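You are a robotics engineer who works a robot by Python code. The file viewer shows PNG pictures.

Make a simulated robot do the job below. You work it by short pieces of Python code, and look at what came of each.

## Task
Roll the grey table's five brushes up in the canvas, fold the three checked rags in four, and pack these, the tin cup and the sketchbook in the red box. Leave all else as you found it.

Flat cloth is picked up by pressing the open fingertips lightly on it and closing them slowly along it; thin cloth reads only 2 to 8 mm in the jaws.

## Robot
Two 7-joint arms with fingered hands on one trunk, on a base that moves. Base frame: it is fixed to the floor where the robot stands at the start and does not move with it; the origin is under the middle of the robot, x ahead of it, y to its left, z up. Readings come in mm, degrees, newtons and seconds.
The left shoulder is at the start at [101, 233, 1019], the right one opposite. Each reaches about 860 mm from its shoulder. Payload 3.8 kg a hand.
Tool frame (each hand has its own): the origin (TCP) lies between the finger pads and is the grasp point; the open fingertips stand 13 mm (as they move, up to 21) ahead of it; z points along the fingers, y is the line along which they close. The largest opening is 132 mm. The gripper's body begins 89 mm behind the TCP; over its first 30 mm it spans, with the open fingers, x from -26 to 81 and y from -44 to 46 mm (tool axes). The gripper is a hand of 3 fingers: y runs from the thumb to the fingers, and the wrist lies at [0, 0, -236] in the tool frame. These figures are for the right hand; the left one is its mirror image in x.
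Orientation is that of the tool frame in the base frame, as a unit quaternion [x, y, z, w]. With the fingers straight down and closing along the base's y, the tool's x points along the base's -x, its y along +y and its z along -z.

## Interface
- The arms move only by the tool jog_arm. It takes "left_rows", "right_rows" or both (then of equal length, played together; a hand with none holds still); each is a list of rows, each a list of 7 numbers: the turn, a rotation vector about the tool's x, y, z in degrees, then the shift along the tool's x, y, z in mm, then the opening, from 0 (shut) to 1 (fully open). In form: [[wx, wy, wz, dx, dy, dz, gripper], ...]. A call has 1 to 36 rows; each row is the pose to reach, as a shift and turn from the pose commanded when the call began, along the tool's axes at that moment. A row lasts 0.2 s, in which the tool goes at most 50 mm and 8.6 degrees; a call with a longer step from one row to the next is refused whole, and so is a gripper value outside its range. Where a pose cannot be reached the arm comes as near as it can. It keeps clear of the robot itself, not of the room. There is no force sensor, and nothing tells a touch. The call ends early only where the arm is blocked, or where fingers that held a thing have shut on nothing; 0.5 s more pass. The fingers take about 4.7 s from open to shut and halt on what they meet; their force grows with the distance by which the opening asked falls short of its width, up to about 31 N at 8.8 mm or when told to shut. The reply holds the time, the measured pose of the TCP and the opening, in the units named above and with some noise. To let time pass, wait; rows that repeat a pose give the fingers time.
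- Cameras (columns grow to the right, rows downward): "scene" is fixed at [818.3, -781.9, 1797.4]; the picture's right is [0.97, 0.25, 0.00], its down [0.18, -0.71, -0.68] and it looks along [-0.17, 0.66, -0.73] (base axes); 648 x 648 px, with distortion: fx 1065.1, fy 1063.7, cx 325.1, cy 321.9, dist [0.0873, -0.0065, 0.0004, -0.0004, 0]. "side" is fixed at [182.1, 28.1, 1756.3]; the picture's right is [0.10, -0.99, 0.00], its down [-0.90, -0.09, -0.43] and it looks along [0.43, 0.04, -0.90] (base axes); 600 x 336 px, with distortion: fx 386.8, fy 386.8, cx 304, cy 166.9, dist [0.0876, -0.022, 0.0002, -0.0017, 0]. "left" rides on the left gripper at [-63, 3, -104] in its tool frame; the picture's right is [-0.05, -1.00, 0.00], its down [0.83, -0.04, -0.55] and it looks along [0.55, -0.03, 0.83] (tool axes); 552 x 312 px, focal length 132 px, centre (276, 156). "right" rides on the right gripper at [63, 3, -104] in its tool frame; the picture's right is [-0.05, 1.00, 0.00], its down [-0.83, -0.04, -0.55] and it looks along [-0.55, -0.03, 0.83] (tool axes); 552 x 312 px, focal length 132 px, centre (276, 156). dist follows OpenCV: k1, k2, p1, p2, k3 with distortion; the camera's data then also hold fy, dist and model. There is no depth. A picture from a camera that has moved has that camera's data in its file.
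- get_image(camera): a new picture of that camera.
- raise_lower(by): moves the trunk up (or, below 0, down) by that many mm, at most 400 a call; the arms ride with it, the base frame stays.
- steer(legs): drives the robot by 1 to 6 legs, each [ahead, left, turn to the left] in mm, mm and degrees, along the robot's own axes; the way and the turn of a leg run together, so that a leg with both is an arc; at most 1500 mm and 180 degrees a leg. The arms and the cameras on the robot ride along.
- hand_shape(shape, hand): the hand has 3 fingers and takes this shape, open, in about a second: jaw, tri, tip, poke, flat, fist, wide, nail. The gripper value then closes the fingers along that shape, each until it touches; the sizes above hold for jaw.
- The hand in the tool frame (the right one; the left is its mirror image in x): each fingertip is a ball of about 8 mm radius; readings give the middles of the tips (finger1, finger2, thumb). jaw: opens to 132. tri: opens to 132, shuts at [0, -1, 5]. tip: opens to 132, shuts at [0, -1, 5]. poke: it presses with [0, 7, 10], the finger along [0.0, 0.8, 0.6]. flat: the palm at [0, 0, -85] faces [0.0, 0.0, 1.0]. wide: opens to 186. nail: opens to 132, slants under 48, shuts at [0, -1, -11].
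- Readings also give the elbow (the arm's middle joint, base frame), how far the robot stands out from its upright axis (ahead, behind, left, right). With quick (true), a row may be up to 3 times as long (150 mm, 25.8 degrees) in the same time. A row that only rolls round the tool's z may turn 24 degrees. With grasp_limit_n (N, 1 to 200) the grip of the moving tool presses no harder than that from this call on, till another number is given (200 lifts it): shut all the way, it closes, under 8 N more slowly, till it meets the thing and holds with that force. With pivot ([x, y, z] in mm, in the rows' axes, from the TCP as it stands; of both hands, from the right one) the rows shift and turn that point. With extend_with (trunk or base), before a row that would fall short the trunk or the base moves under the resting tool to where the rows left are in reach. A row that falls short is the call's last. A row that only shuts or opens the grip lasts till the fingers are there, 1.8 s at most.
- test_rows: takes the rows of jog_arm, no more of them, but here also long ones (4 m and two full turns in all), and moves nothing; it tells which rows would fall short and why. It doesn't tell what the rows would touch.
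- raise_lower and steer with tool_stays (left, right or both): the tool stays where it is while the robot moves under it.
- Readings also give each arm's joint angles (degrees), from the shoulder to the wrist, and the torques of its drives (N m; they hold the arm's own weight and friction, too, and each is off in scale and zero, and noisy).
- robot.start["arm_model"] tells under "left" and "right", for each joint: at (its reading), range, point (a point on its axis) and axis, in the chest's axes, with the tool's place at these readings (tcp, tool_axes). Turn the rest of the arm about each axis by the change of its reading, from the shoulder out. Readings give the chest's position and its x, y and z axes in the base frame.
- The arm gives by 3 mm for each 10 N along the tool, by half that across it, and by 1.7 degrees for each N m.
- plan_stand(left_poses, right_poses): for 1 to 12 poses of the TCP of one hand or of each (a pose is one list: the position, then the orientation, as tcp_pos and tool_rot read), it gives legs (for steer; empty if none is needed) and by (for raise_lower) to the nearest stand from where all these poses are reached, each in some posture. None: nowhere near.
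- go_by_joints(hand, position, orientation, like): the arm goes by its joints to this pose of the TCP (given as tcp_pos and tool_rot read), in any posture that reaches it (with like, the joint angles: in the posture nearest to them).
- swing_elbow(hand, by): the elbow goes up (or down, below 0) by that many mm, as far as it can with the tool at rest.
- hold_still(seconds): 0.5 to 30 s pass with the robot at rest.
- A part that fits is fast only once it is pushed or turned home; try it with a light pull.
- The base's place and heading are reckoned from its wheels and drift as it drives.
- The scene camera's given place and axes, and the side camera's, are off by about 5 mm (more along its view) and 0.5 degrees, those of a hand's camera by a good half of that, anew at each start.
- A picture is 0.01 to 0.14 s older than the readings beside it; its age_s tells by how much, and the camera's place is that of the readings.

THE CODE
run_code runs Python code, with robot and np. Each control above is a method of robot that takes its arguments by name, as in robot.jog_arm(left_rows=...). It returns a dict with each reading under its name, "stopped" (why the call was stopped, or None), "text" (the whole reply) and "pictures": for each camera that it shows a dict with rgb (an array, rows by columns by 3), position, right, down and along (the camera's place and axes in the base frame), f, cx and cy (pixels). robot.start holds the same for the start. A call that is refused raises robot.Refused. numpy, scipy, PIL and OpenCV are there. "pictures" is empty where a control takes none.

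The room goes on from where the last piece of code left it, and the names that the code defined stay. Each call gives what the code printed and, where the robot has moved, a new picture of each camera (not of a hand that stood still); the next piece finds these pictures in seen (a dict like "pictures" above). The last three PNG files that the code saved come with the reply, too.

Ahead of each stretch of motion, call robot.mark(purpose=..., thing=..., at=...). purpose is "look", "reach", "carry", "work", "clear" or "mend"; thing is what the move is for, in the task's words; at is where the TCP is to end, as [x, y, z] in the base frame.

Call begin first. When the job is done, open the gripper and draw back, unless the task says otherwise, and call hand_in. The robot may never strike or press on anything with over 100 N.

Request:
begin()

```text
The code runs in /workdir/runs/start0.
t: 0.0
left_tcp_pos: [441.5, 250.1, 943.6]
left_tool_rot: [-0.003, 1.0, 0.002, 0.003]
left_grip_width: 131.9
left_shape: jaw
left_fingertips: [[-12.2, 73.9, 5.0], [12.2, 74.3, 5.5], [-0.4, -75.3, 3.7]]
left_joint angles: [134.7, 88.9, -77.1, 116.9, -66.1, 98.3, -30.1]
left_joint torques: [10.88, 1.46, 7.48, -2.59, -0.19, 0.03, -0.05]
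left_elbow: [269.0, 488.1, 1124.9]
right_tcp_pos: [364.1, -67.2, 1009.6]
right_tool_rot: [-0.002, 1.0, 0.001, 0.001]
right_grip_width: 131.9
right_shape: jaw
right_fingertips: [[12.3, 73.1, 5.7], [-12.4, 74.5, 4.8], [-0.5, -74.7, 3.9]]
right_joint angles: [149.0, 61.1, -72.2, 115.2, 126.5, -97.6, 0.9]
right_joint torques: [11.26, 1.38, 5.4, -3.02, 0.05, 0.02, 0.02]
right_elbow: [346.0, -361.0, 1189.1]
trunk travel left (down, up): [-308.0, 173.0]
robot x, y, heading: [-0.4, -0.7, 0.3]
stands out: [530.0, 290.0, 560.0, 420.0]
chest position: [54.0, 0.0, 1009.4]
chest axes: [[0.8479, 0.0, -0.5301], [0.0, 1.0, 0.0], [0.5301, 0.0, 0.8479]]
at 0 s; pictures: scene, right, left, side
```

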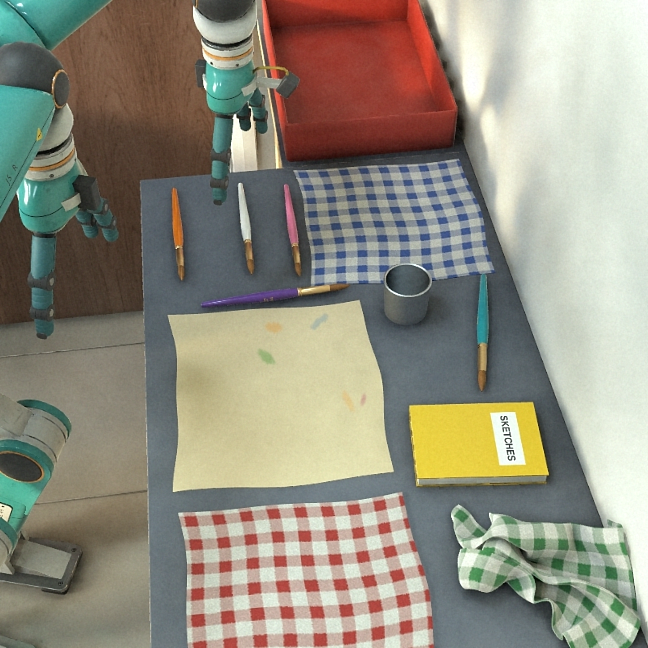

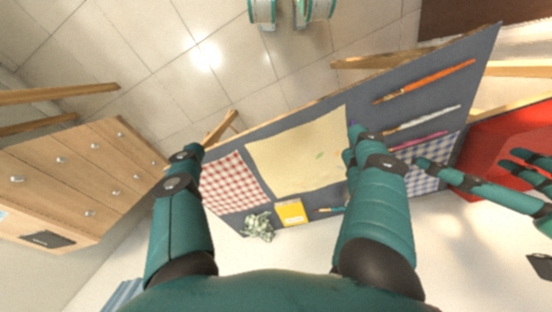

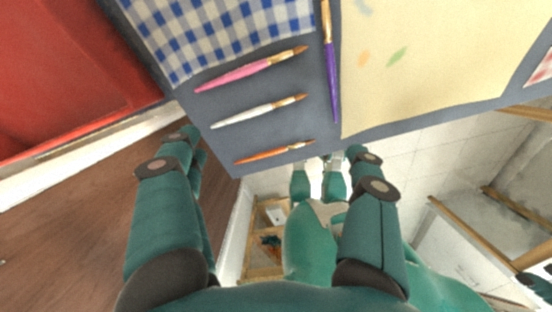

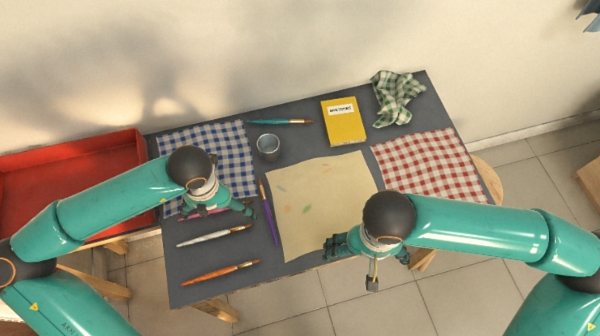

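```python
import cv2, json
from PIL import Image
print(robot.start.keys())
for k,v in robot.start.items():
    if k not in ('pictures','text'): print(k, v)
P0=robot.start['pictures']
for c in P0:
    print(c,{k:v for k,v in P0[c].items() if k!='rgb'})
def save(rgb,name,scale=2,box=None):
    im=Image.fromarray(rgb)
    if box: im=im.crop(box)
    im=im.resize((int(im.width*scale),int(im.height*scale)),Image.LANCZOS)
    im.save(name)
save(P0['scene']['rgb'],'scene.png',2)
save(P0['side']['rgb'],'side.png',2.6)
save(P0['right']['rgb'],'right.png',2.6)
```

```text
dict_keys(['stopped', 'text', 't', 'left_tcp_pos', 'left_tool_rot', 'left_grip_width', 'left_shape', 'left_fingertips', 'left_joint angles', 'left_joint torques', 'left_elbow', 'right_tcp_pos', 'right_tool_rot', 'right_grip_width', 'right_shape', 'right_fingertips', 'right_joint angles', 'right_joint torques', 'right_elbow', 'trunk travel left (down, up)', 'robot x, y, heading', 'stands out', 'chest position', 'chest axes', 'pictures', 'arm_model'])
stopped None
t 0.0
left_tcp_pos [441.5, 250.1, 943.6]
left_tool_rot [-0.003, 1.0, 0.002, 0.003]
left_grip_width 131.9
left_shape jaw
left_fingertips [[-12.2, 73.9, 5.0], [12.2, 74.3, 5.5], [-0.4, -75.3, 3.7]]
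left_joint angles [134.7, 88.9, -77.1, 116.9, -66.1, 98.3, -30.1]
left_joint torques [10.88, 1.46, 7.48, -2.59, -0.19, 0.03, -0.05]
left_elbow [269.0, 488.1, 1124.9]
right_tcp_pos [364.1, -67.2, 1009.6]
right_tool_rot [-0.002, 1.0, 0.001, 0.001]
right_grip_width 131.9
right_shape jaw
right_fingertips [[12.3, 73.1, 5.7], [-12.4, 74.5, 4.8], [-0.5, -74.7, 3.9]]
right_joint angles [149.0, 61.1, -72.2, 115.2, 126.5, -97.6, 0.9]
right_joint torques [11.26, 1.38, 5.4, -3.02, 0.05, 0.02, 0.02]
right_elbow [346.0, -361.0, 1189.1]
trunk travel left (down, up) [-308.0, 173.0]
robot x, y, heading [-0.4, -0.7, 0.3]
stands out [530.0, 290.0, 560.0, 420.0]
chest position [54.0, 0.0, 1009.4]
chest axes [[0.8479, 0.0, -0.5301], [0.0, 1.0, 0.0], [0.5301, 0.0, 0.8479]]
arm_model {'left': {'at': [134.73, 88.94, -77.14, 116.86, -66.11, 98.29, -30.08], 'range': [[-66.0, 170.0], [-23.0, 147.0], [-147.0, 147.0], [2.0, 144.0], [-164.0, 164.0], [-115.0, 115.0], [-172.0, 172.0]], 'point': [[20.0, 173.9, 0.0], [34.5, 232.6, 33.2], [56.0, 314.1, 80.7], [121.0, 488.5, 211.8], [166.6, 422.3, 270.8], [236.7, 249.4, 349.3], [266.2, 249.6, 302.9]], 'axis': [[0.0, -0.9553, -0.2955], [-0.7038, -0.2099, 0.6787], [-0.2224, -0.8422, -0.4912], [0.8363, 0.0941, -0.5401], [-0.3466, 0.8541, -0.3878], [0.7272, 0.5058, 0.4641], [-0.5364, -0.0032, 0.8439]], 'slides': [False, False, False, False, False, False, False], 'tcp': [363.5, 250.2, 149.8], 'tool_axes': [[-0.8439, -0.0054, -0.5364], [-0.0062, 1.0, -0.0002], [0.5364, 0.0032, -0.8439]]}, 'right': {'at': [148.99, 61.06, -72.24, 115.2, 126.48, -97.6, 0.92], 'range': [[-66.0, 170.0], [-23.0, 147.0], [-147.0, 147.0], [2.0, 144.0], [-164.0, 164.0], [-115.0, 115.0], [-172.0, 172.0]], 'point': [[20.0, -173.9, 0.0], [30.5, -231.7, 36.2], [66.4, -278.1, 113.1], [152.6,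 -360.6, 307.0], [155.2, -268.1, 344.2], [137.6, -67.6, 364.9], [166.8, -67.5, 318.3]], 'axis': [[0.0, -0.9553, 0.2955], [0.8571, -0.1522, -0.4922], [0.3714, -0.4794, 0.7951], [-0.9251, -0.1186, 0.3607], [-0.087, 0.9909, 0.1027], [0.8472, 0.0193, 0.531], [0.5311, 0.001, -0.8473]], 'slides': [False, False, False, False, False, False, False], 'tcp': [263.1, -67.3, 164.7], 'tool_axes': [[-0.8473, -0.0034, -0.5311], [-0.0034, 1.0, -0.0009], [0.5311, 0.001, -0.8473]]}}
scene {'position': array([ 818.3, -781.9, 1797.4]), 'right': array([0.9688, 0.2478, 0.    ]), 'down': array([ 0.1815, -0.7095, -0.681 ]), 'along': array([-0.1688,  0.6597, -0.7323]), 'f': 1065.1, 'cx': 325.1, 'cy': 321.9, 'fy': 1063.7, 'dist': array([ 0.0873, -0.0065,  0.0004, -0.0004,  0.    ]), 'model': 'radial', 'age_s': 0.077}
right {'position': array([ 302.2,  -64.1, 1113.8]), 'right': array([ 4.820e-02,  9.988e-01, -1.000e-04]), 'down': array([ 0.8314, -0.04  ,  0.5542]), 'along': array([ 0.5534, -0.0268, -0.8324]), 'f': 131.6, 'cx': 276.0, 'cy': 156.0, 'age_s': 0.032}
left {'position': array([ 502.8,  252. , 1048. ]), 'right': array([ 0.0574, -0.9984, -0.0017]), 'down': array([-0.8331, -0.0489,  0.5509]), 'along': array([-0.5502, -0.0302, -0.8345]), 'f': 131.6, 'cx': 276.0, 'cy': 156.0, 'age_s': 0.044}
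side {'position': array([ 182.1,   28.1, 1756.3]), 'right': array([ 0.1042, -0.9946,  0.    ]), 'down': array([-0.8981, -0.0941, -0.4297]), 'along': array([ 0.4273,  0.0448, -0.903 ]), 'f': 386.8, 'cx': 304.0, 'cy': 166.9, 'fy': 386.8, 'dist': array([ 0.0876, -0.022 ,  0.0002, -0.0017,  0.    ]), 'model': 'radial', 'age_s': 0.063}
at 0 s; pictures: scene.png, side.png, right.png
```

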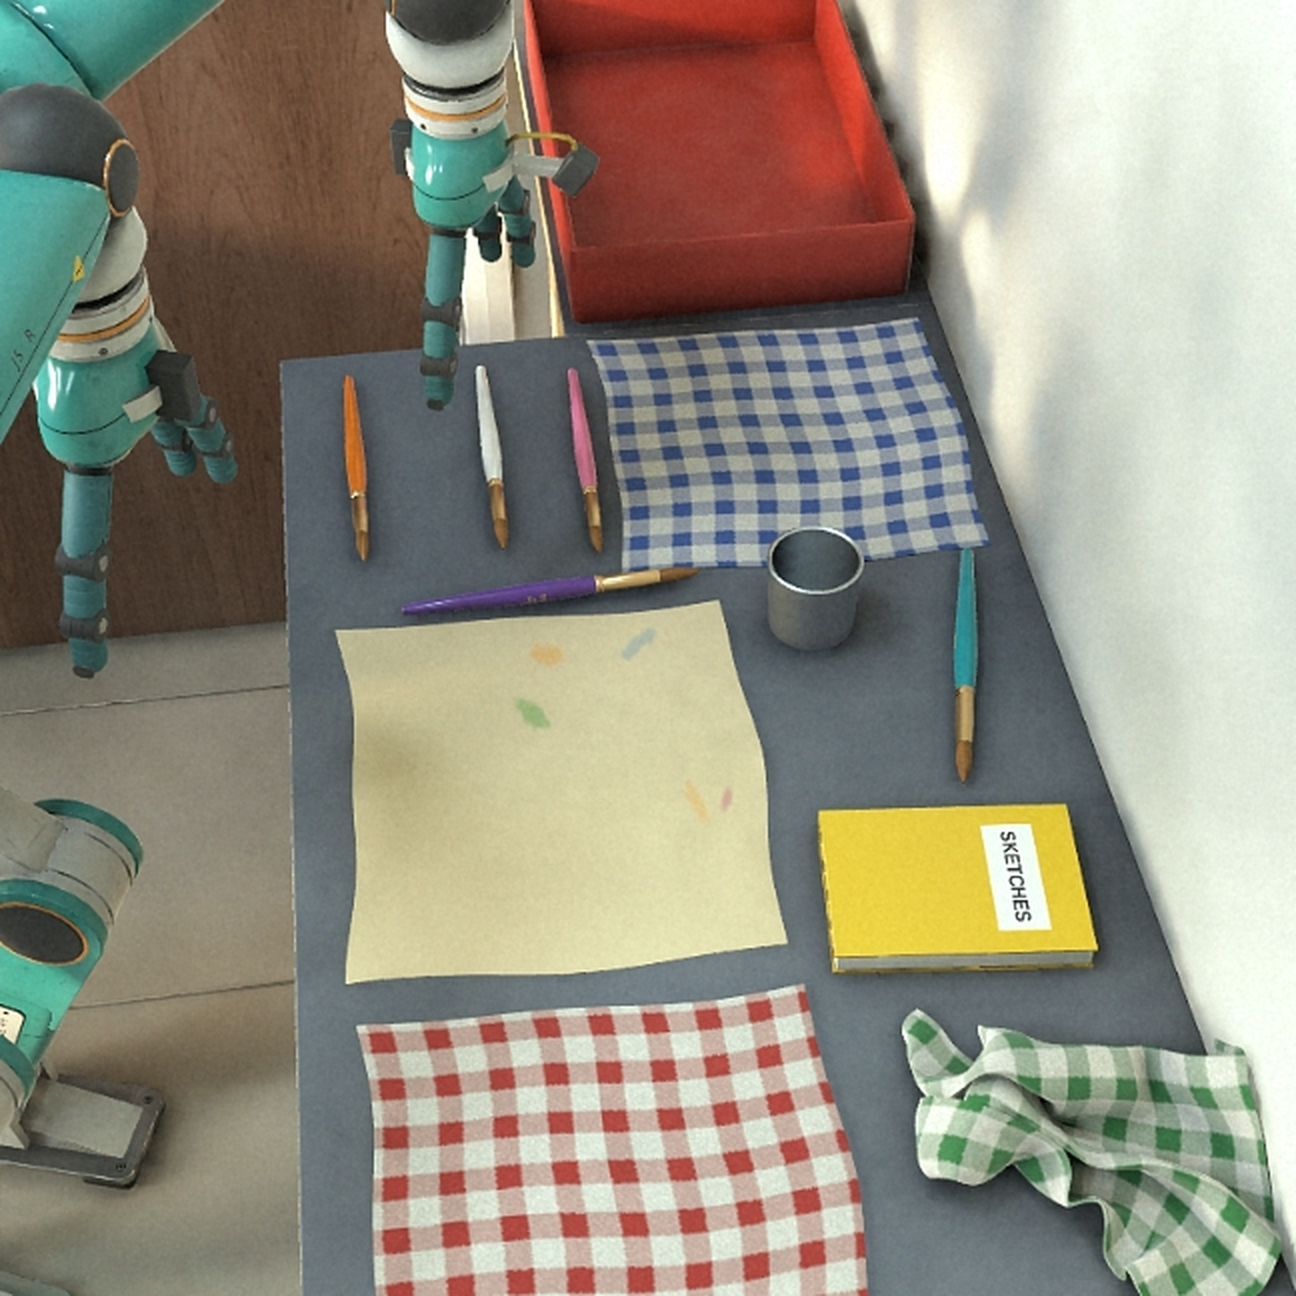

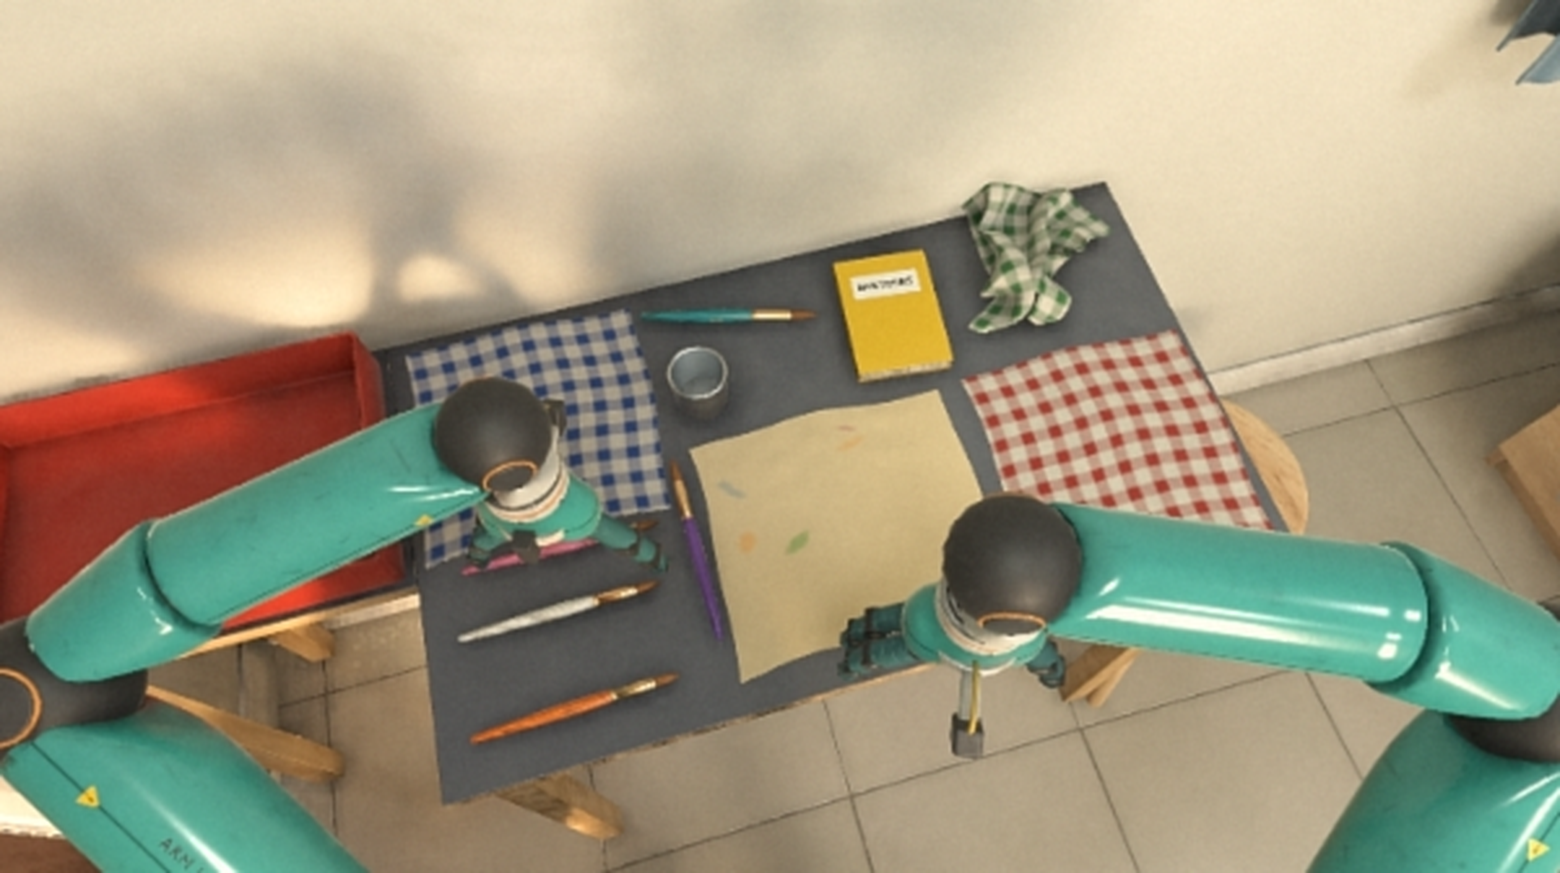

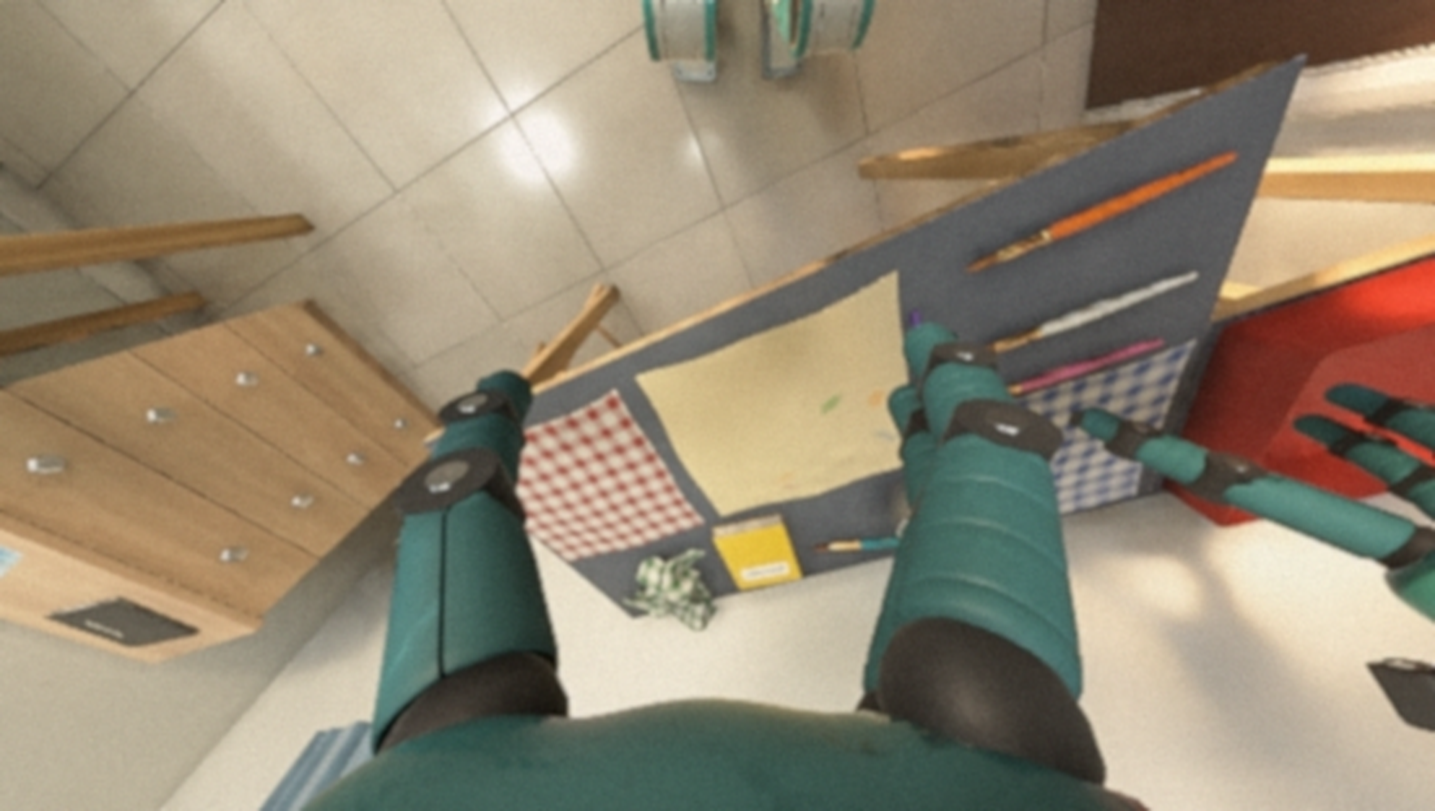

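```python
from scipy.spatial.transform import Rotation as Rot
from scipy.optimize import least_squares
np.set_printoptions(precision=1,suppress=True,linewidth=160)
def camK(c):
    K=np.array([[c['f'],0,c['cx']],[0,c.get('fy',c['f']),c['cy']],[0,0,1.]])
    d=np.array(c.get('dist',np.zeros(5)),float)
    R=np.array([c['right'],c['down'],c['along']],float)
    return K,d,R,np.array(c['position'],float)
def ray(c,uv):
    K,d,R,p=camK(c)
    n=cv2.undistortPoints(np.array([[uv]],float),K,d)[0,0]
    v=R.T@np.array([n[0],n[1],1.]); return p,v/np.linalg.norm(v)
def onz(c,uv,z):
    p,v=ray(c,uv); return p+v*(z-p[2])/v[2]
def proj(c,X):
    K,d,R,p=camK(c)
    X=np.atleast_2d(np.array(X,float))
    Y=(X-p)@R.T
    x=Y[:,0]/Y[:,2];y=Y[:,1]/Y[:,2];r2=x*x+y*y
    k=1+d[0]*r2+d[1]*r2*r2+d[4]*r2**3
    xd=x*k+2*d[2]*x*y+d[3]*(r2+2*x*x); yd=y*k+d[2]*(r2+2*y*y)+2*d[3]*x*y
    out=np.stack([K[0,0]*xd+K[0,2],K[1,1]*yd+K[1,2]],1)
    out[Y[:,2]<=1]=-1e4
    return out
def tri(obs):
    A=np.zeros((3,3));b=np.zeros(3);rs=[]
    for c,uv in obs:
        p,v=ray(c,uv);M=np.eye(3)-np.outer(v,v);A+=M;b+=M@p;rs.append((p,M))
    X=np.linalg.solve(A,b)
    return X,[round(float(np.linalg.norm(M@(X-p))),1) for p,M in rs]
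sc,sd=P0['scene'],P0['side']
def s2(u,v): return ((u+.5)/2-.5,(v+.5)/2-.5)
def s26(u,v): return ((u+.5)/2.6-.5,(v+.5)/2.6-.5)
pairs={'canvas NL':((336,630),(742,683)),'canvas FL':((720,601),(690,451)),'canvas FR':((787,944),(938,390)),
'red FL':((805,985),(962,380)),'blue FR':((988,545),(630,310)),'blue FL':((919,319),(405,357)),'blue NR':((623,570),(671,510)),
'table NL':((281,361),(443,803)),'orange end':((349,376),(472,741)),'orange tip':((364,560),(678,677)),'white end':((481,367),(459,639)),
'teal tip':((964,781),(817,315)),'book FR top':((1097,949),(921,250)),'book FL top':((1067,804),(835,263)),'book NL top':((818,811),(859,376)),'box FR top':((914,217),(353,332))}
for k,(a,b) in pairs.items():
    print(k,*tri([(sc,s2(*a)),(sd,s26(*b))]))
```

```text
canvas NL [379.   96.9 777.7] [1.4, 1.4]
canvas FL [616.8 183.6 778.1] [2.4, 2.4]
canvas FR [716.7 -76.6 780.5] [2.3, 2.3]
red FL [ 732.  -102.1  780.9] [2.7, 2.7]
blue FR [781.9 276.1 782.5] [2.2, 2.2]
blue FL [696.1 510.6 779. ] [1.7, 1.7]
blue NR [547.3 192.9 780.9] [2.7, 2.7]
table NL [246.1 349.7 776.6] [1.2, 1.2]
orange end [302.  337.6 782.3] [1.4, 1.4]
orange tip [377.3 158.  783.3] [1.3, 1.3]
white end [392.8 373.2 781.6] [0.5, 0.5]
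teal tip [796.9  64.4 784.9] [2.7, 2.7]
book FR top [888.  -47.6 797.3] [1.9, 1.9]
book FL top [859.   49.8 799.7] [2.6, 2.6]
book NL top [716.6  11.1 796. ] [2.2, 2.2]
box FR top [681.1 534.2 852.5] [2.1, 2.1]
at 0 s; pictures: none, as the robot has not moved
```

```python
ZT=779.
for k,c,uv in [('NL',sc,s2(281,361)),('near mid',sc,s2(292,760)),('near bottom',sc,s2(302,1290)),('far1',sc,s2(1215,1040)),('far0',sc,s2(935,310)),
   ('sNL',sd,s26(443,803)),('sFR',sd,s26(1105,182)),('sFL',sd,s26(385,352)),('sR',sd,s26(1285,530))]:
    print(k,onz(c,uv,ZT))
a=onz(sc,s2(281,361),ZT);b=onz(sc,s2(302,1290),ZT)
print(np.degrees(np.arctan2(*(a-b)[[1,0]]))-90)
```

```text
NL [246.7 346.  779. ]
near mid [392.5 -14.5 779. ]
near bottom [ 523.5 -340.   779. ]
far1 [959.7 -76.7 779. ]
far0 [707.  526.5 779. ]
sNL [246.9 349.7 779. ]
sFR [1019.7 -264.9  779. ]
sFL [698.4 532.3 779. ]
sR [ 590.5 -432.   779. ]
21.970645127092524
at 0 s; pictures: none, as the robot has not moved
```

```python
TH=np.radians(22.0)
RT=np.array([[np.cos(TH),-np.sin(TH),0],[np.sin(TH),np.cos(TH),0],[0,0,1]])
def T2B(p): return (RT@np.array(p,float).T).T
def B2T(p): return (RT.T@np.array(p,float).T).T
def ortho(c,u0,u1,v0,v1,z=None,s=1.0,grid=50,name=None,marks=()):
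    # picture: up = +u (away), left = +v
    z=ZT if z is None else z
    W=int((v1-v0)*s);H=int((u1-u0)*s)
    vv=v1-(np.arange(W)+.5)/s; uu=u1-(np.arange(H)+.5)/s
    V,U=np.meshgrid(vv,uu)
    X=T2B(np.stack([U.ravel(),V.ravel(),np.full(U.size,z)],1))
    px=proj(c,X).astype(np.float32).reshape(H,W,2)
    im=cv2.remap(c['rgb'],px[...,0],px[...,1],cv2.INTER_CUBIC)
    im=np.ascontiguousarray(im)
    if grid:
        ov=im.copy()
        for u in range(int(np.ceil(u0/grid))*grid,int(u1)+1,grid):
            y=int((u1-u)*s); cv2.line(ov,(0,y),(W,y),(0,255,255),1)
        for v in range(int(np.ceil(v0/grid))*grid,int(v1)+1,grid):
            x=int((v1-v)*s); cv2.line(ov,(x,0),(x,H),(0,255,255),1)
        im=cv2.addWeighted(ov,.35,im,.65,0)
        for u in range(int(np.ceil(u0/grid))*grid,int(u1)+1,grid):
            y=int((u1-u)*s); cv2.putText(im,str(u),(2,y-2),0,.42,(255,0,255),1,cv2.LINE_AA)
        for v in range(int(np.ceil(v0/grid))*grid,int(v1)+1,grid):
            x=int((v1-v)*s); cv2.putText(im,str(v),(x+2,12),0,.42,(255,0,255),1,cv2.LINE_AA)
    for m in marks:
        cv2.drawMarker(im,(int((v1-m[1])*s),int((u1-m[0])*s)),(255,0,0),cv2.MARKER_CROSS,12,1)
    if name: Image.fromarray(im).save(name)
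    return im
ortho(sc,300,900,-700,750,s=1.1,name='o1.png');ortho(sd,300,900,-700,800,s=1.1,name='o2.png');
```

```text
at 0 s; pictures: o1.png, o2.png
```

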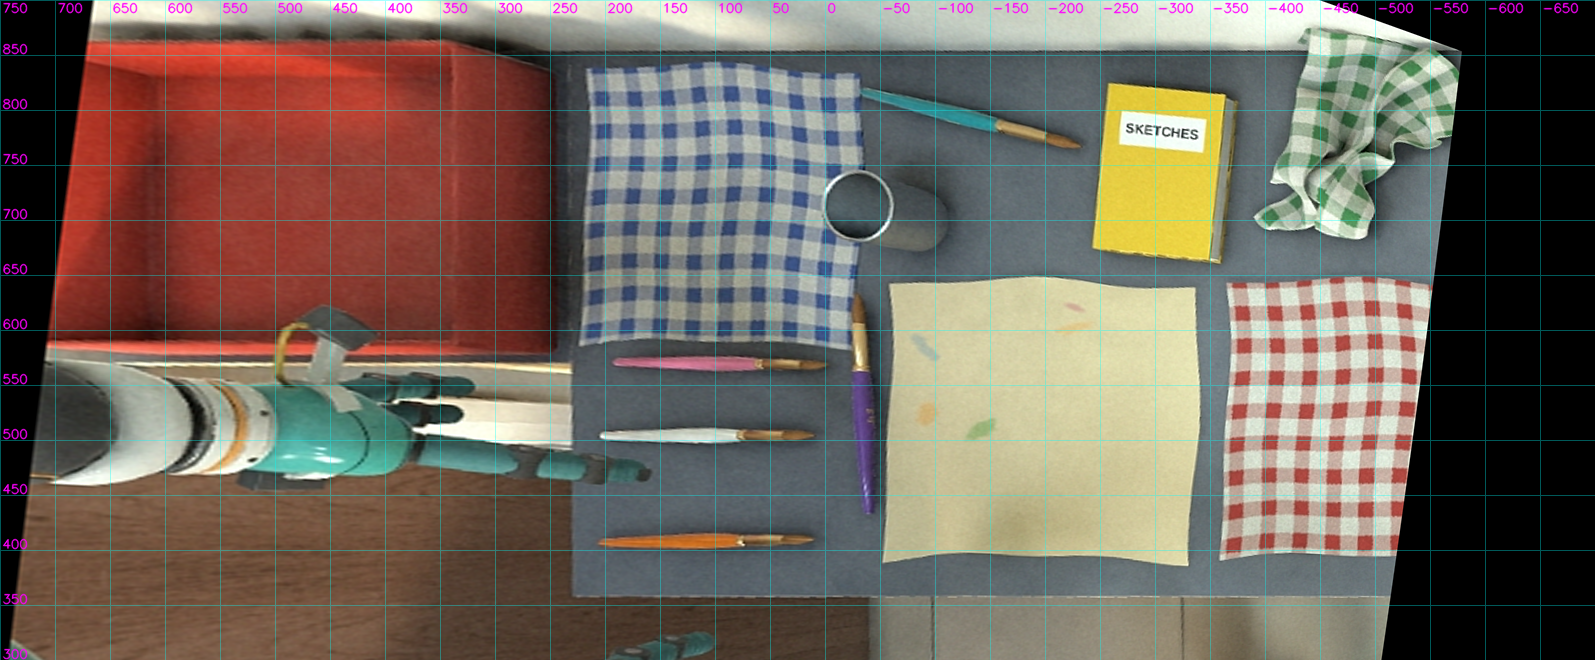

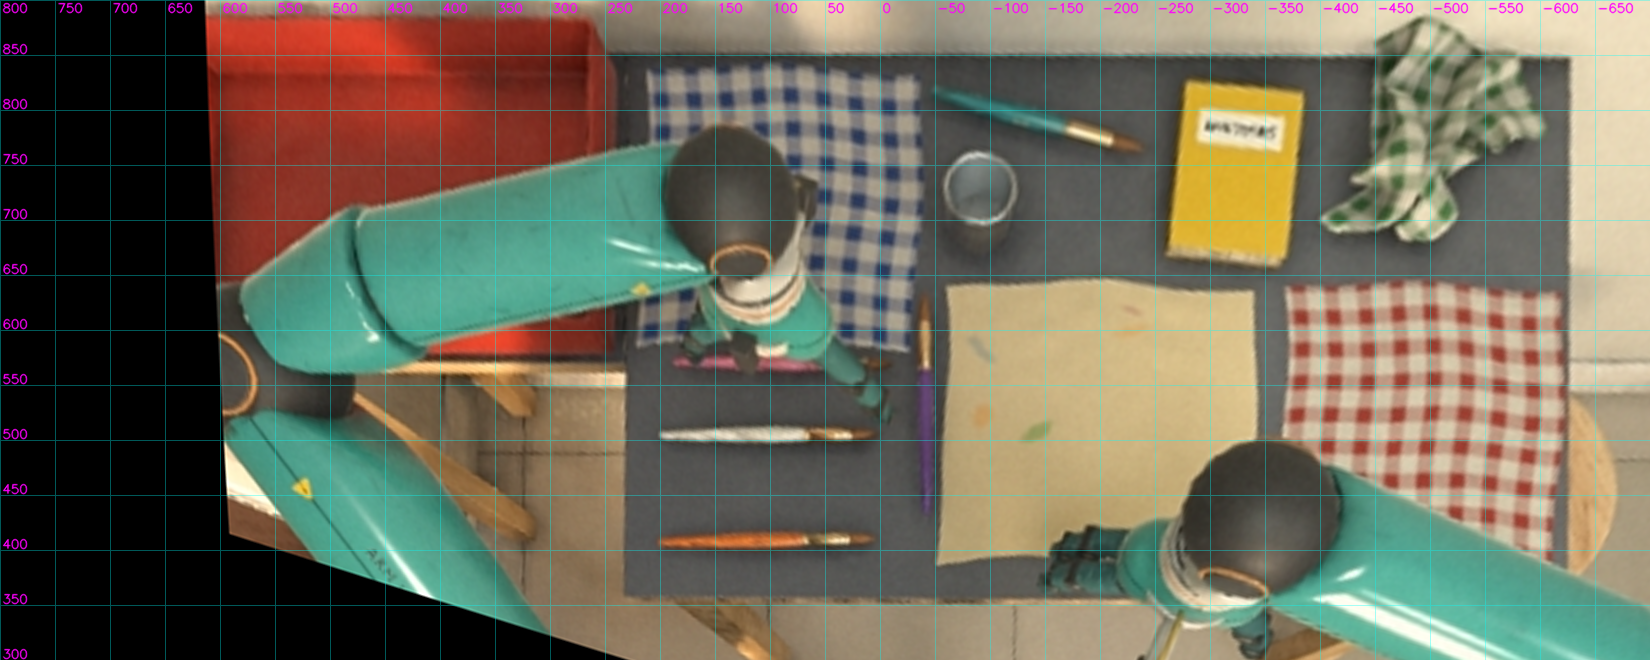

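```python
def avg_image(cam,n=4):
    ims=[];
    for i in range(n):
        r=robot.get_image(camera=cam); c=r['pictures'][cam]; ims.append(c['rgb'].astype(float))
    c=dict(c); c['rgb']=np.clip(np.mean(ims,0),0,255).astype(np.uint8); return c
sc=avg_image('scene');sd=avg_image('side')
ortho(sc,380,660,-80,230,z=ZT+7,s=4,grid=20,name='o1.png')
save(sc['rgb'],'g.png',6,(440,490,648,648))
ortho(sc,650,860,-390,0,z=ZT+7,s=3.5,grid=20,name='o2.png')
def Rt(yaw,pitch=0,roll=0):
    # tool orientation in the table frame: z down, tool y at angle yaw from +u; then lean about v (pitch>0: wrist goes to +u) and about u (roll>0: wrist goes to +v)
    y=np.array([np.cos(np.radians(yaw)),np.sin(np.radians(yaw)),0]);z=np.array([0,0,-1.]);x=np.cross(y,z)
    R=np.stack([x,y,z],1)
    return Rot.from_euler('x',-roll,degrees=True).as_matrix()@Rot.from_euler('y',pitch,degrees=True).as_matrix()@R
def poseB(p,R): return list(T2B(p))+list(Rot.from_matrix(RT@R).as_quat())
r=robot.plan_stand(left_poses=[poseB([408,110,790],Rt(180)),poseB([570,110,790],Rt(180)),poseB([400,-100,790],Rt(180)),poseB([640,-100,790],Rt(180))],
  right_poses=[poseB([400,-290,790],Rt(180)),poseB([640,-290,790],Rt(180)),poseB([795,-130,790],Rt(165))])
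print(r['text'])
print(B2T(onz(sc,(82,560),20)),onz(sc,(82,560),20),onz(sc,(72,430),450))
```

```text
legs: None
by: None
[153.6  63.2  20. ] [118.8 116.1  20. ] [180.3 108.7 450. ]
at 0 s; pictures: scene, side, o1.png, g.png, o2.png
```

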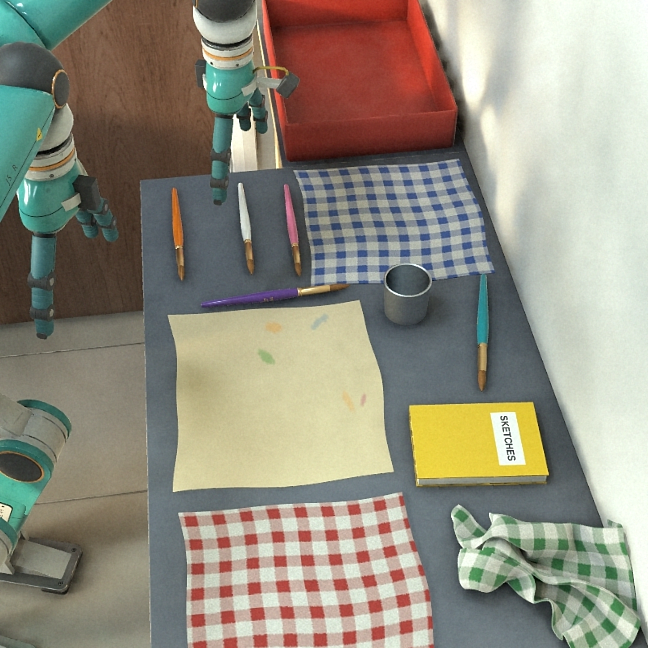

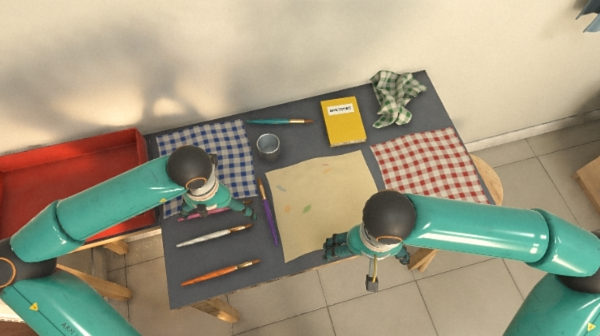

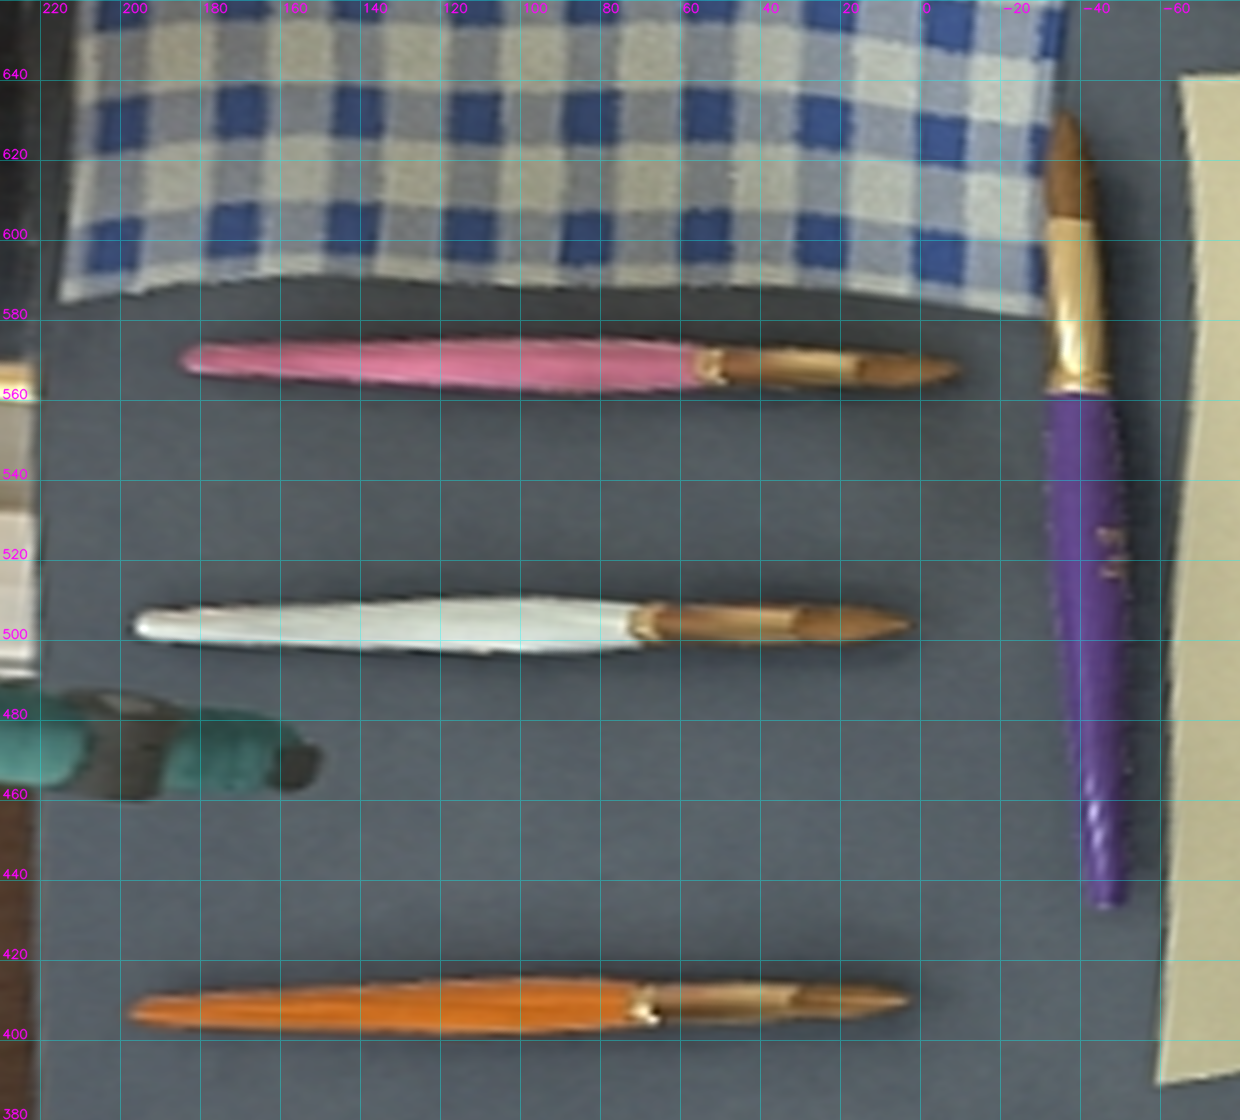

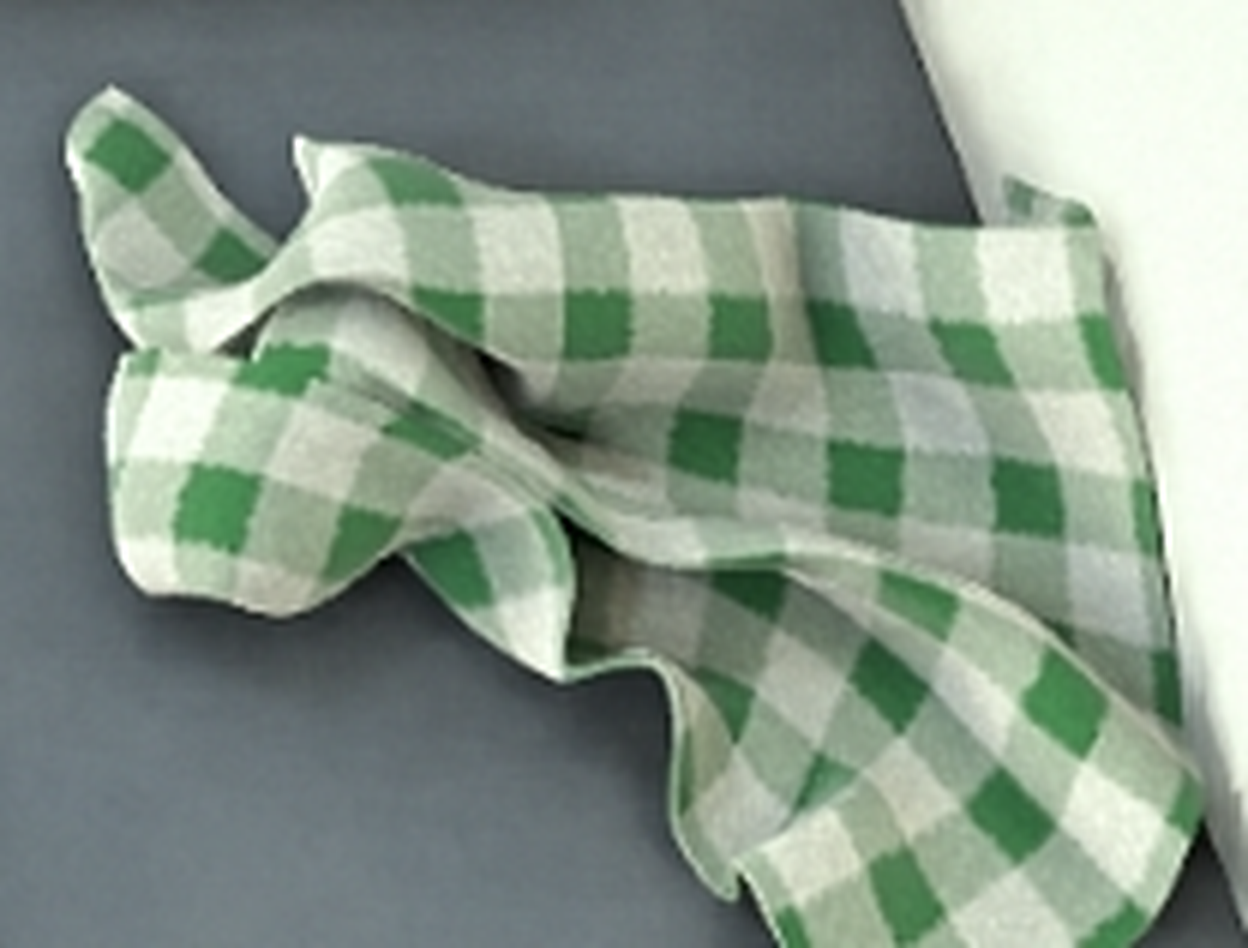

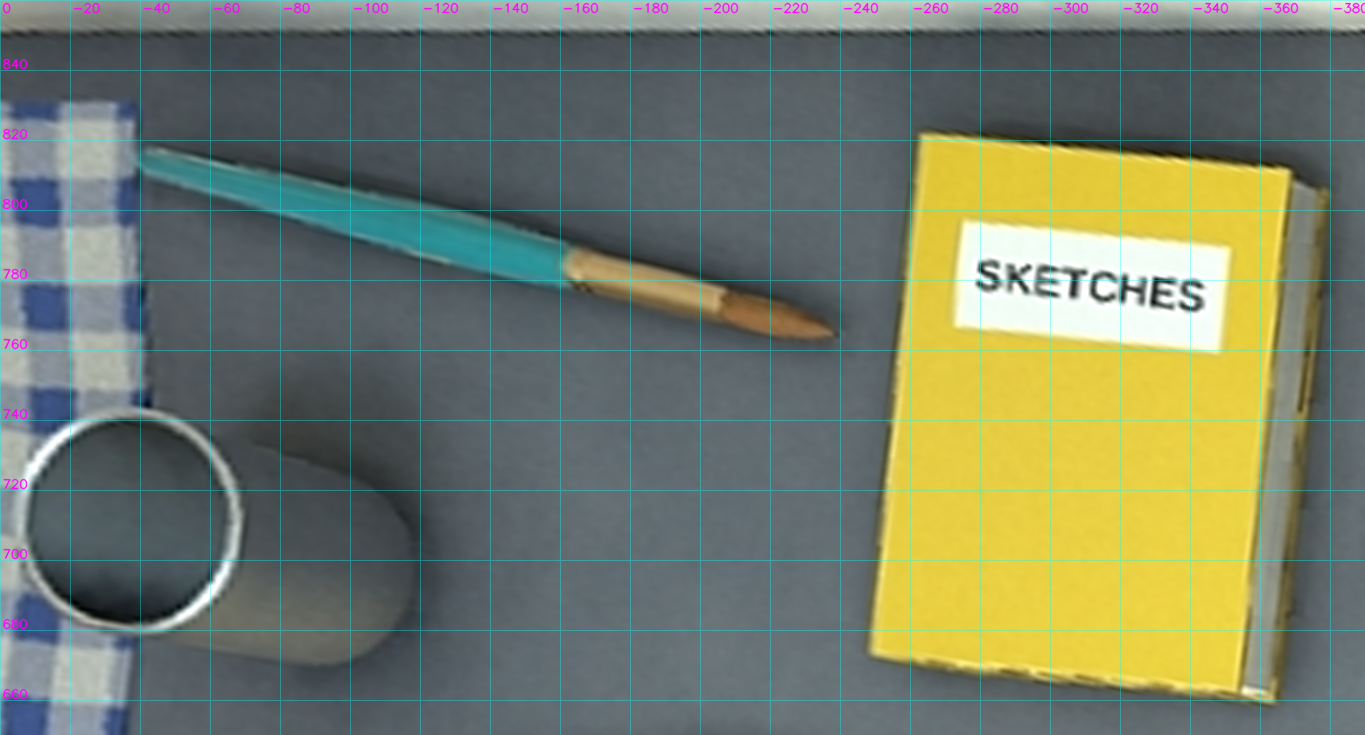

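```python
AM=robot.start['arm_model']
def fk(hand,q,full=False):
    m=AM[hand];R=np.eye(3);t=np.zeros(3);pts=[]
    for i in range(7):
        a=np.array(m['axis'][i]);a=a/np.linalg.norm(a);p=np.array(m['point'][i])
        pts.append(R@p+t)
        Ri=Rot.from_rotvec(a*np.radians(q[i]-m['at'][i])).as_matrix()
        t=R@(p-Ri@p)+t;R=R@Ri
    P=R@np.array(m['tcp'])+t;Rr=R@np.array(m['tool_axes']).T
    return (P,Rr,pts) if full else (P,Rr)
def chestT(bu,bv,yaw=0,cx=54,cz=1009.4,bow=32.0):
    Rz=Rot.from_euler('z',yaw,degrees=True).as_matrix()
    return np.array([bu,bv,0])+Rz@np.array([cx,0,cz]),Rz@Rot.from_euler('y',bow,degrees=True).as_matrix()
def ik(hand,ch,p,R,q0,w=0.02,margin=2):
    cp,cR=ch;pl=cR.T@(np.array(p,float)-cp);Rl=cR.T@R
    rg=np.array(AM[hand]['range']);lo=rg[:,0]+margin;hi=rg[:,1]-margin
    q0=np.clip(q0,lo+.01,hi-.01)
    def f(q):
        P,Rr=fk(hand,q)
        return np.r_[P-pl,Rot.from_matrix(Rr@Rl.T).as_rotvec(degrees=True)*3,w*(q-q0)]
    s=least_squares(f,q0,bounds=(lo,hi),max_nfev=60)
    e=f(s.x);P,Rr,pts=fk(hand,s.x,True)
    return s.x,np.linalg.norm(e[:3]),np.linalg.norm(e[3:6])/3,cp+cR@pts[3]
Q0={h:np.array(robot.start[h+'_joint angles']) for h in('left','right')}
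for bu in (80,130,180):
  ch=chestT(bu,-170);print('bu',bu)
  for h,p,R in [('left',[408,105,786],Rt(180)),('left',[408,105,786],Rt(0)),('left',[430,-195,786],Rt(180)),('left',[430,-195,786],Rt(0)),('left',[400,-120,786],Rt(180)),('left',[640,-120,786],Rt(180)),
     ('right',[400,-280,786],Rt(180)),('right',[400,-280,786],Rt(0)),('right',[640,-280,786],Rt(180)),('right',[791,-135,786],Rt(166)),('right',[791,-135,786],Rt(166,-20))]:
    q,e,er,el=ik(h,ch,p,R,Q0[h]);print(h,p,R[:,1].round(1),q.round(0),round(e,1),round(er,1),el.round(0))
for L,Rr in [([poseB([400,-100,790],Rt(180)),poseB([640,-100,790],Rt(180))],[poseB([400,-290,790],Rt(180)),poseB([640,-290,790],Rt(180))]),([poseB([830,100,790],Rt(180))],None),(None,[poseB([795,-130,790],Rt(165))])]:
    kw={}
    if L: kw['left_poses']=L
    if Rr: kw['right_poses']=Rr
    print(robot.plan_stand(**kw)['text'])
```

```text
bu 80
left [408, 105, 786] [-1.  0.  0.] [ 50.  74.  -3. 142. -87. 113.  70.] 5.3 2.4 [296. 354. 907.]
left [408, 105, 786] [1. 0. 0.] [  50.   74.   -3.  142.  -87.  113. -110.] 5.3 2.4 [296. 354. 907.]
left [430, -195, 786] [-1.  0.  0.] [132.  39. -87. 121. -83.  77. 109.] 0.0 0.0 [ 496.   89. 1087.]
left [430, -195, 786] [1. 0. 0.] [126.  38. -81. 121. -85.  82. -70.] 0.0 0.0 [ 501.   93. 1059.]
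left [400, -120, 786] [-1.  0.  0.] [127.  51. -85. 137. -85.  79. 112.] 0.0 0.0 [ 484.  162. 1078.]
left [640, -120, 786] [-1.  0.  0.] [127.  46. -90.  86. -79.  80.  66.] 0.0 0.0 [ 492.  136. 1070.]
right [400, -280, 786] [-1.  0.  0.] [  89.   50.  -45.  142.   89. -113.  -73.] 1.0 0.5 [ 452. -550.  907.]
right [400, -280, 786] [1. 0. 0.] [  89.   50.  -45.  142.   89. -113.  107.] 1.0 0.5 [ 452. -550.  907.]
right [640, -280, 786] [-1.  0.  0.] [ 122.   55.  -86.   92.   98.  -82. -118.] 0.0 0.0 [ 477. -528. 1058.]
right [791, -135, 786] [-1.   0.2  0. ] [ 127.    9.  -88.   11.  102.  -82. -137.] 15.0 6.8 [ 478. -273. 1019.]
right [791, -135, 786] [-0.9  0.2 -0.3] [ 129.   22.  -96.   47.   92.  -68. -112.] 0.0 0.0 [ 498. -342. 1046.]
bu 130
left [408, 105, 786] [-1.  0.  0.] [-59. 113.  88. 142. -79.  77.  65.] 13.6 6.2 [ 303.  364. 1093.]
left [408, 105, 786] [1. 0. 0.] [ -59.  113.   88.  142.  -79.   77. -115.] 13.6 6.2 [ 303.  364. 1093.]
left [430, -195, 786] [-1.  0.  0.] [132.  36. -86. 128. -84.  77. 119.] 0.0 0.0 [ 547.   72. 1088.]
left [430, -195, 786] [1. 0. 0.] [127.  35. -81. 128. -86.  82. -60.] 0.0 0.0 [ 552.   75. 1061.]
left [400, -120, 786] [-1.  0.  0.] [ 168.   38. -122.  142.  -72.   38.  114.] 2.4 1.1 [ 459.   57. 1253.]
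left [640, -120, 786] [-1.  0.  0.] [127.  50. -89.  99. -80.  79.  75.] 0.0 0.0 [ 536.  156. 1075.]
right [400, -280, 786] [-1.  0.  0.] [  93.   45.  -49.  142.   96. -113.  -65.] 16.0 7.2 [ 517. -522.  911.]
right [400, -280, 786] [1. 0. 0.] [  93.   45.  -49.  142.   96. -113.  115.] 16.1 7.2 [ 517. -522.  911.]
right [640, -280, 786] [-1.  0.  0.] [ 122.   60.  -85.  104.   97.  -82. -109.] 0.0 0.0 [ 517. -549. 1063.]
right [791, -135, 786] [-1.   0.2  0. ] [ 128.   12.  -90.   22.  105.  -88. -130.] 0.1 0.1 [ 534. -289. 1027.]
right [791, -135, 786] [-0.9  0.2 -0.3] [131.  30. -96.  67.  88. -69. -98.] 0.0 0.0 [ 551. -381. 1066.]
bu 180
left [408, 105, 786] [-1.  0.  0.] [-62. 111.  89. 142. -73.  78.  61.] 31.3 14.0 [ 341.  368. 1092.]
left [408, 105, 786] [1. 0. 0.] [ -62.  111.   89.  142.  -73.   78. -119.] 31.3 14.0 [ 341.  368. 1092.]
left [430, -195, 786] [-1.  0.  0.] [134.  31. -84. 134. -85.  76. 131.] 0.0 0.0 [ 596.   44. 1090.]
left [430, -195, 786] [1. 0. 0.] [129.  31. -80. 134. -86.  82. -49.] 0.0 0.0 [ 601.   47. 1063.]
left [400, -120, 786] [-1.  0.  0.] [ 168.   31. -115.  142.  -66.   40.  118.] 13.4 6.2 [ 507.   18. 1252.]
left [640, -120, 786] [-1.  0.  0.] [127.  53. -88. 110. -82.  79.  84.] 0.0 0.0 [ 582.  168. 1077.]
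right [400, -280, 786] [-1.  0.  0.] [  97.   37.  -55.  142.  101. -113.  -53.] 30.1 13.3 [ 582. -474.  911.]
right [400, -280, 786] [1. 0. 0.] [ 168.   37. -125.  142.  123.  -42.  100.] 29.7 13.4 [ 510. -396. 1252.]
right [640, -280, 786] [-1.  0.  0.] [ 122.   63.  -85.  116.   96.  -81. -100.] 0.0 0.0 [ 558. -564. 1067.]
right [791, -135, 786] [-1.   0.2  0. ] [ 127.   26.  -87.   56.  101.  -84. -110.] 0.0 0.0 [ 602. -365. 1046.]
right [791, -135, 786] [-0.9  0.2 -0.3] [132.  34. -96.  82.  85. -70. -87.] 0.0 0.0 [ 599. -403. 1080.]
legs: [[150.0, 0.0, 0.0]]
by: -100.0
legs: [[225.0, 0.0, 0.0]]
by: 0.0
legs: [[225.0, 0.0, 0.0], [0.0, 0.0, 30.0]]
by: 0.0
at 0 s; pictures: scene, side
```

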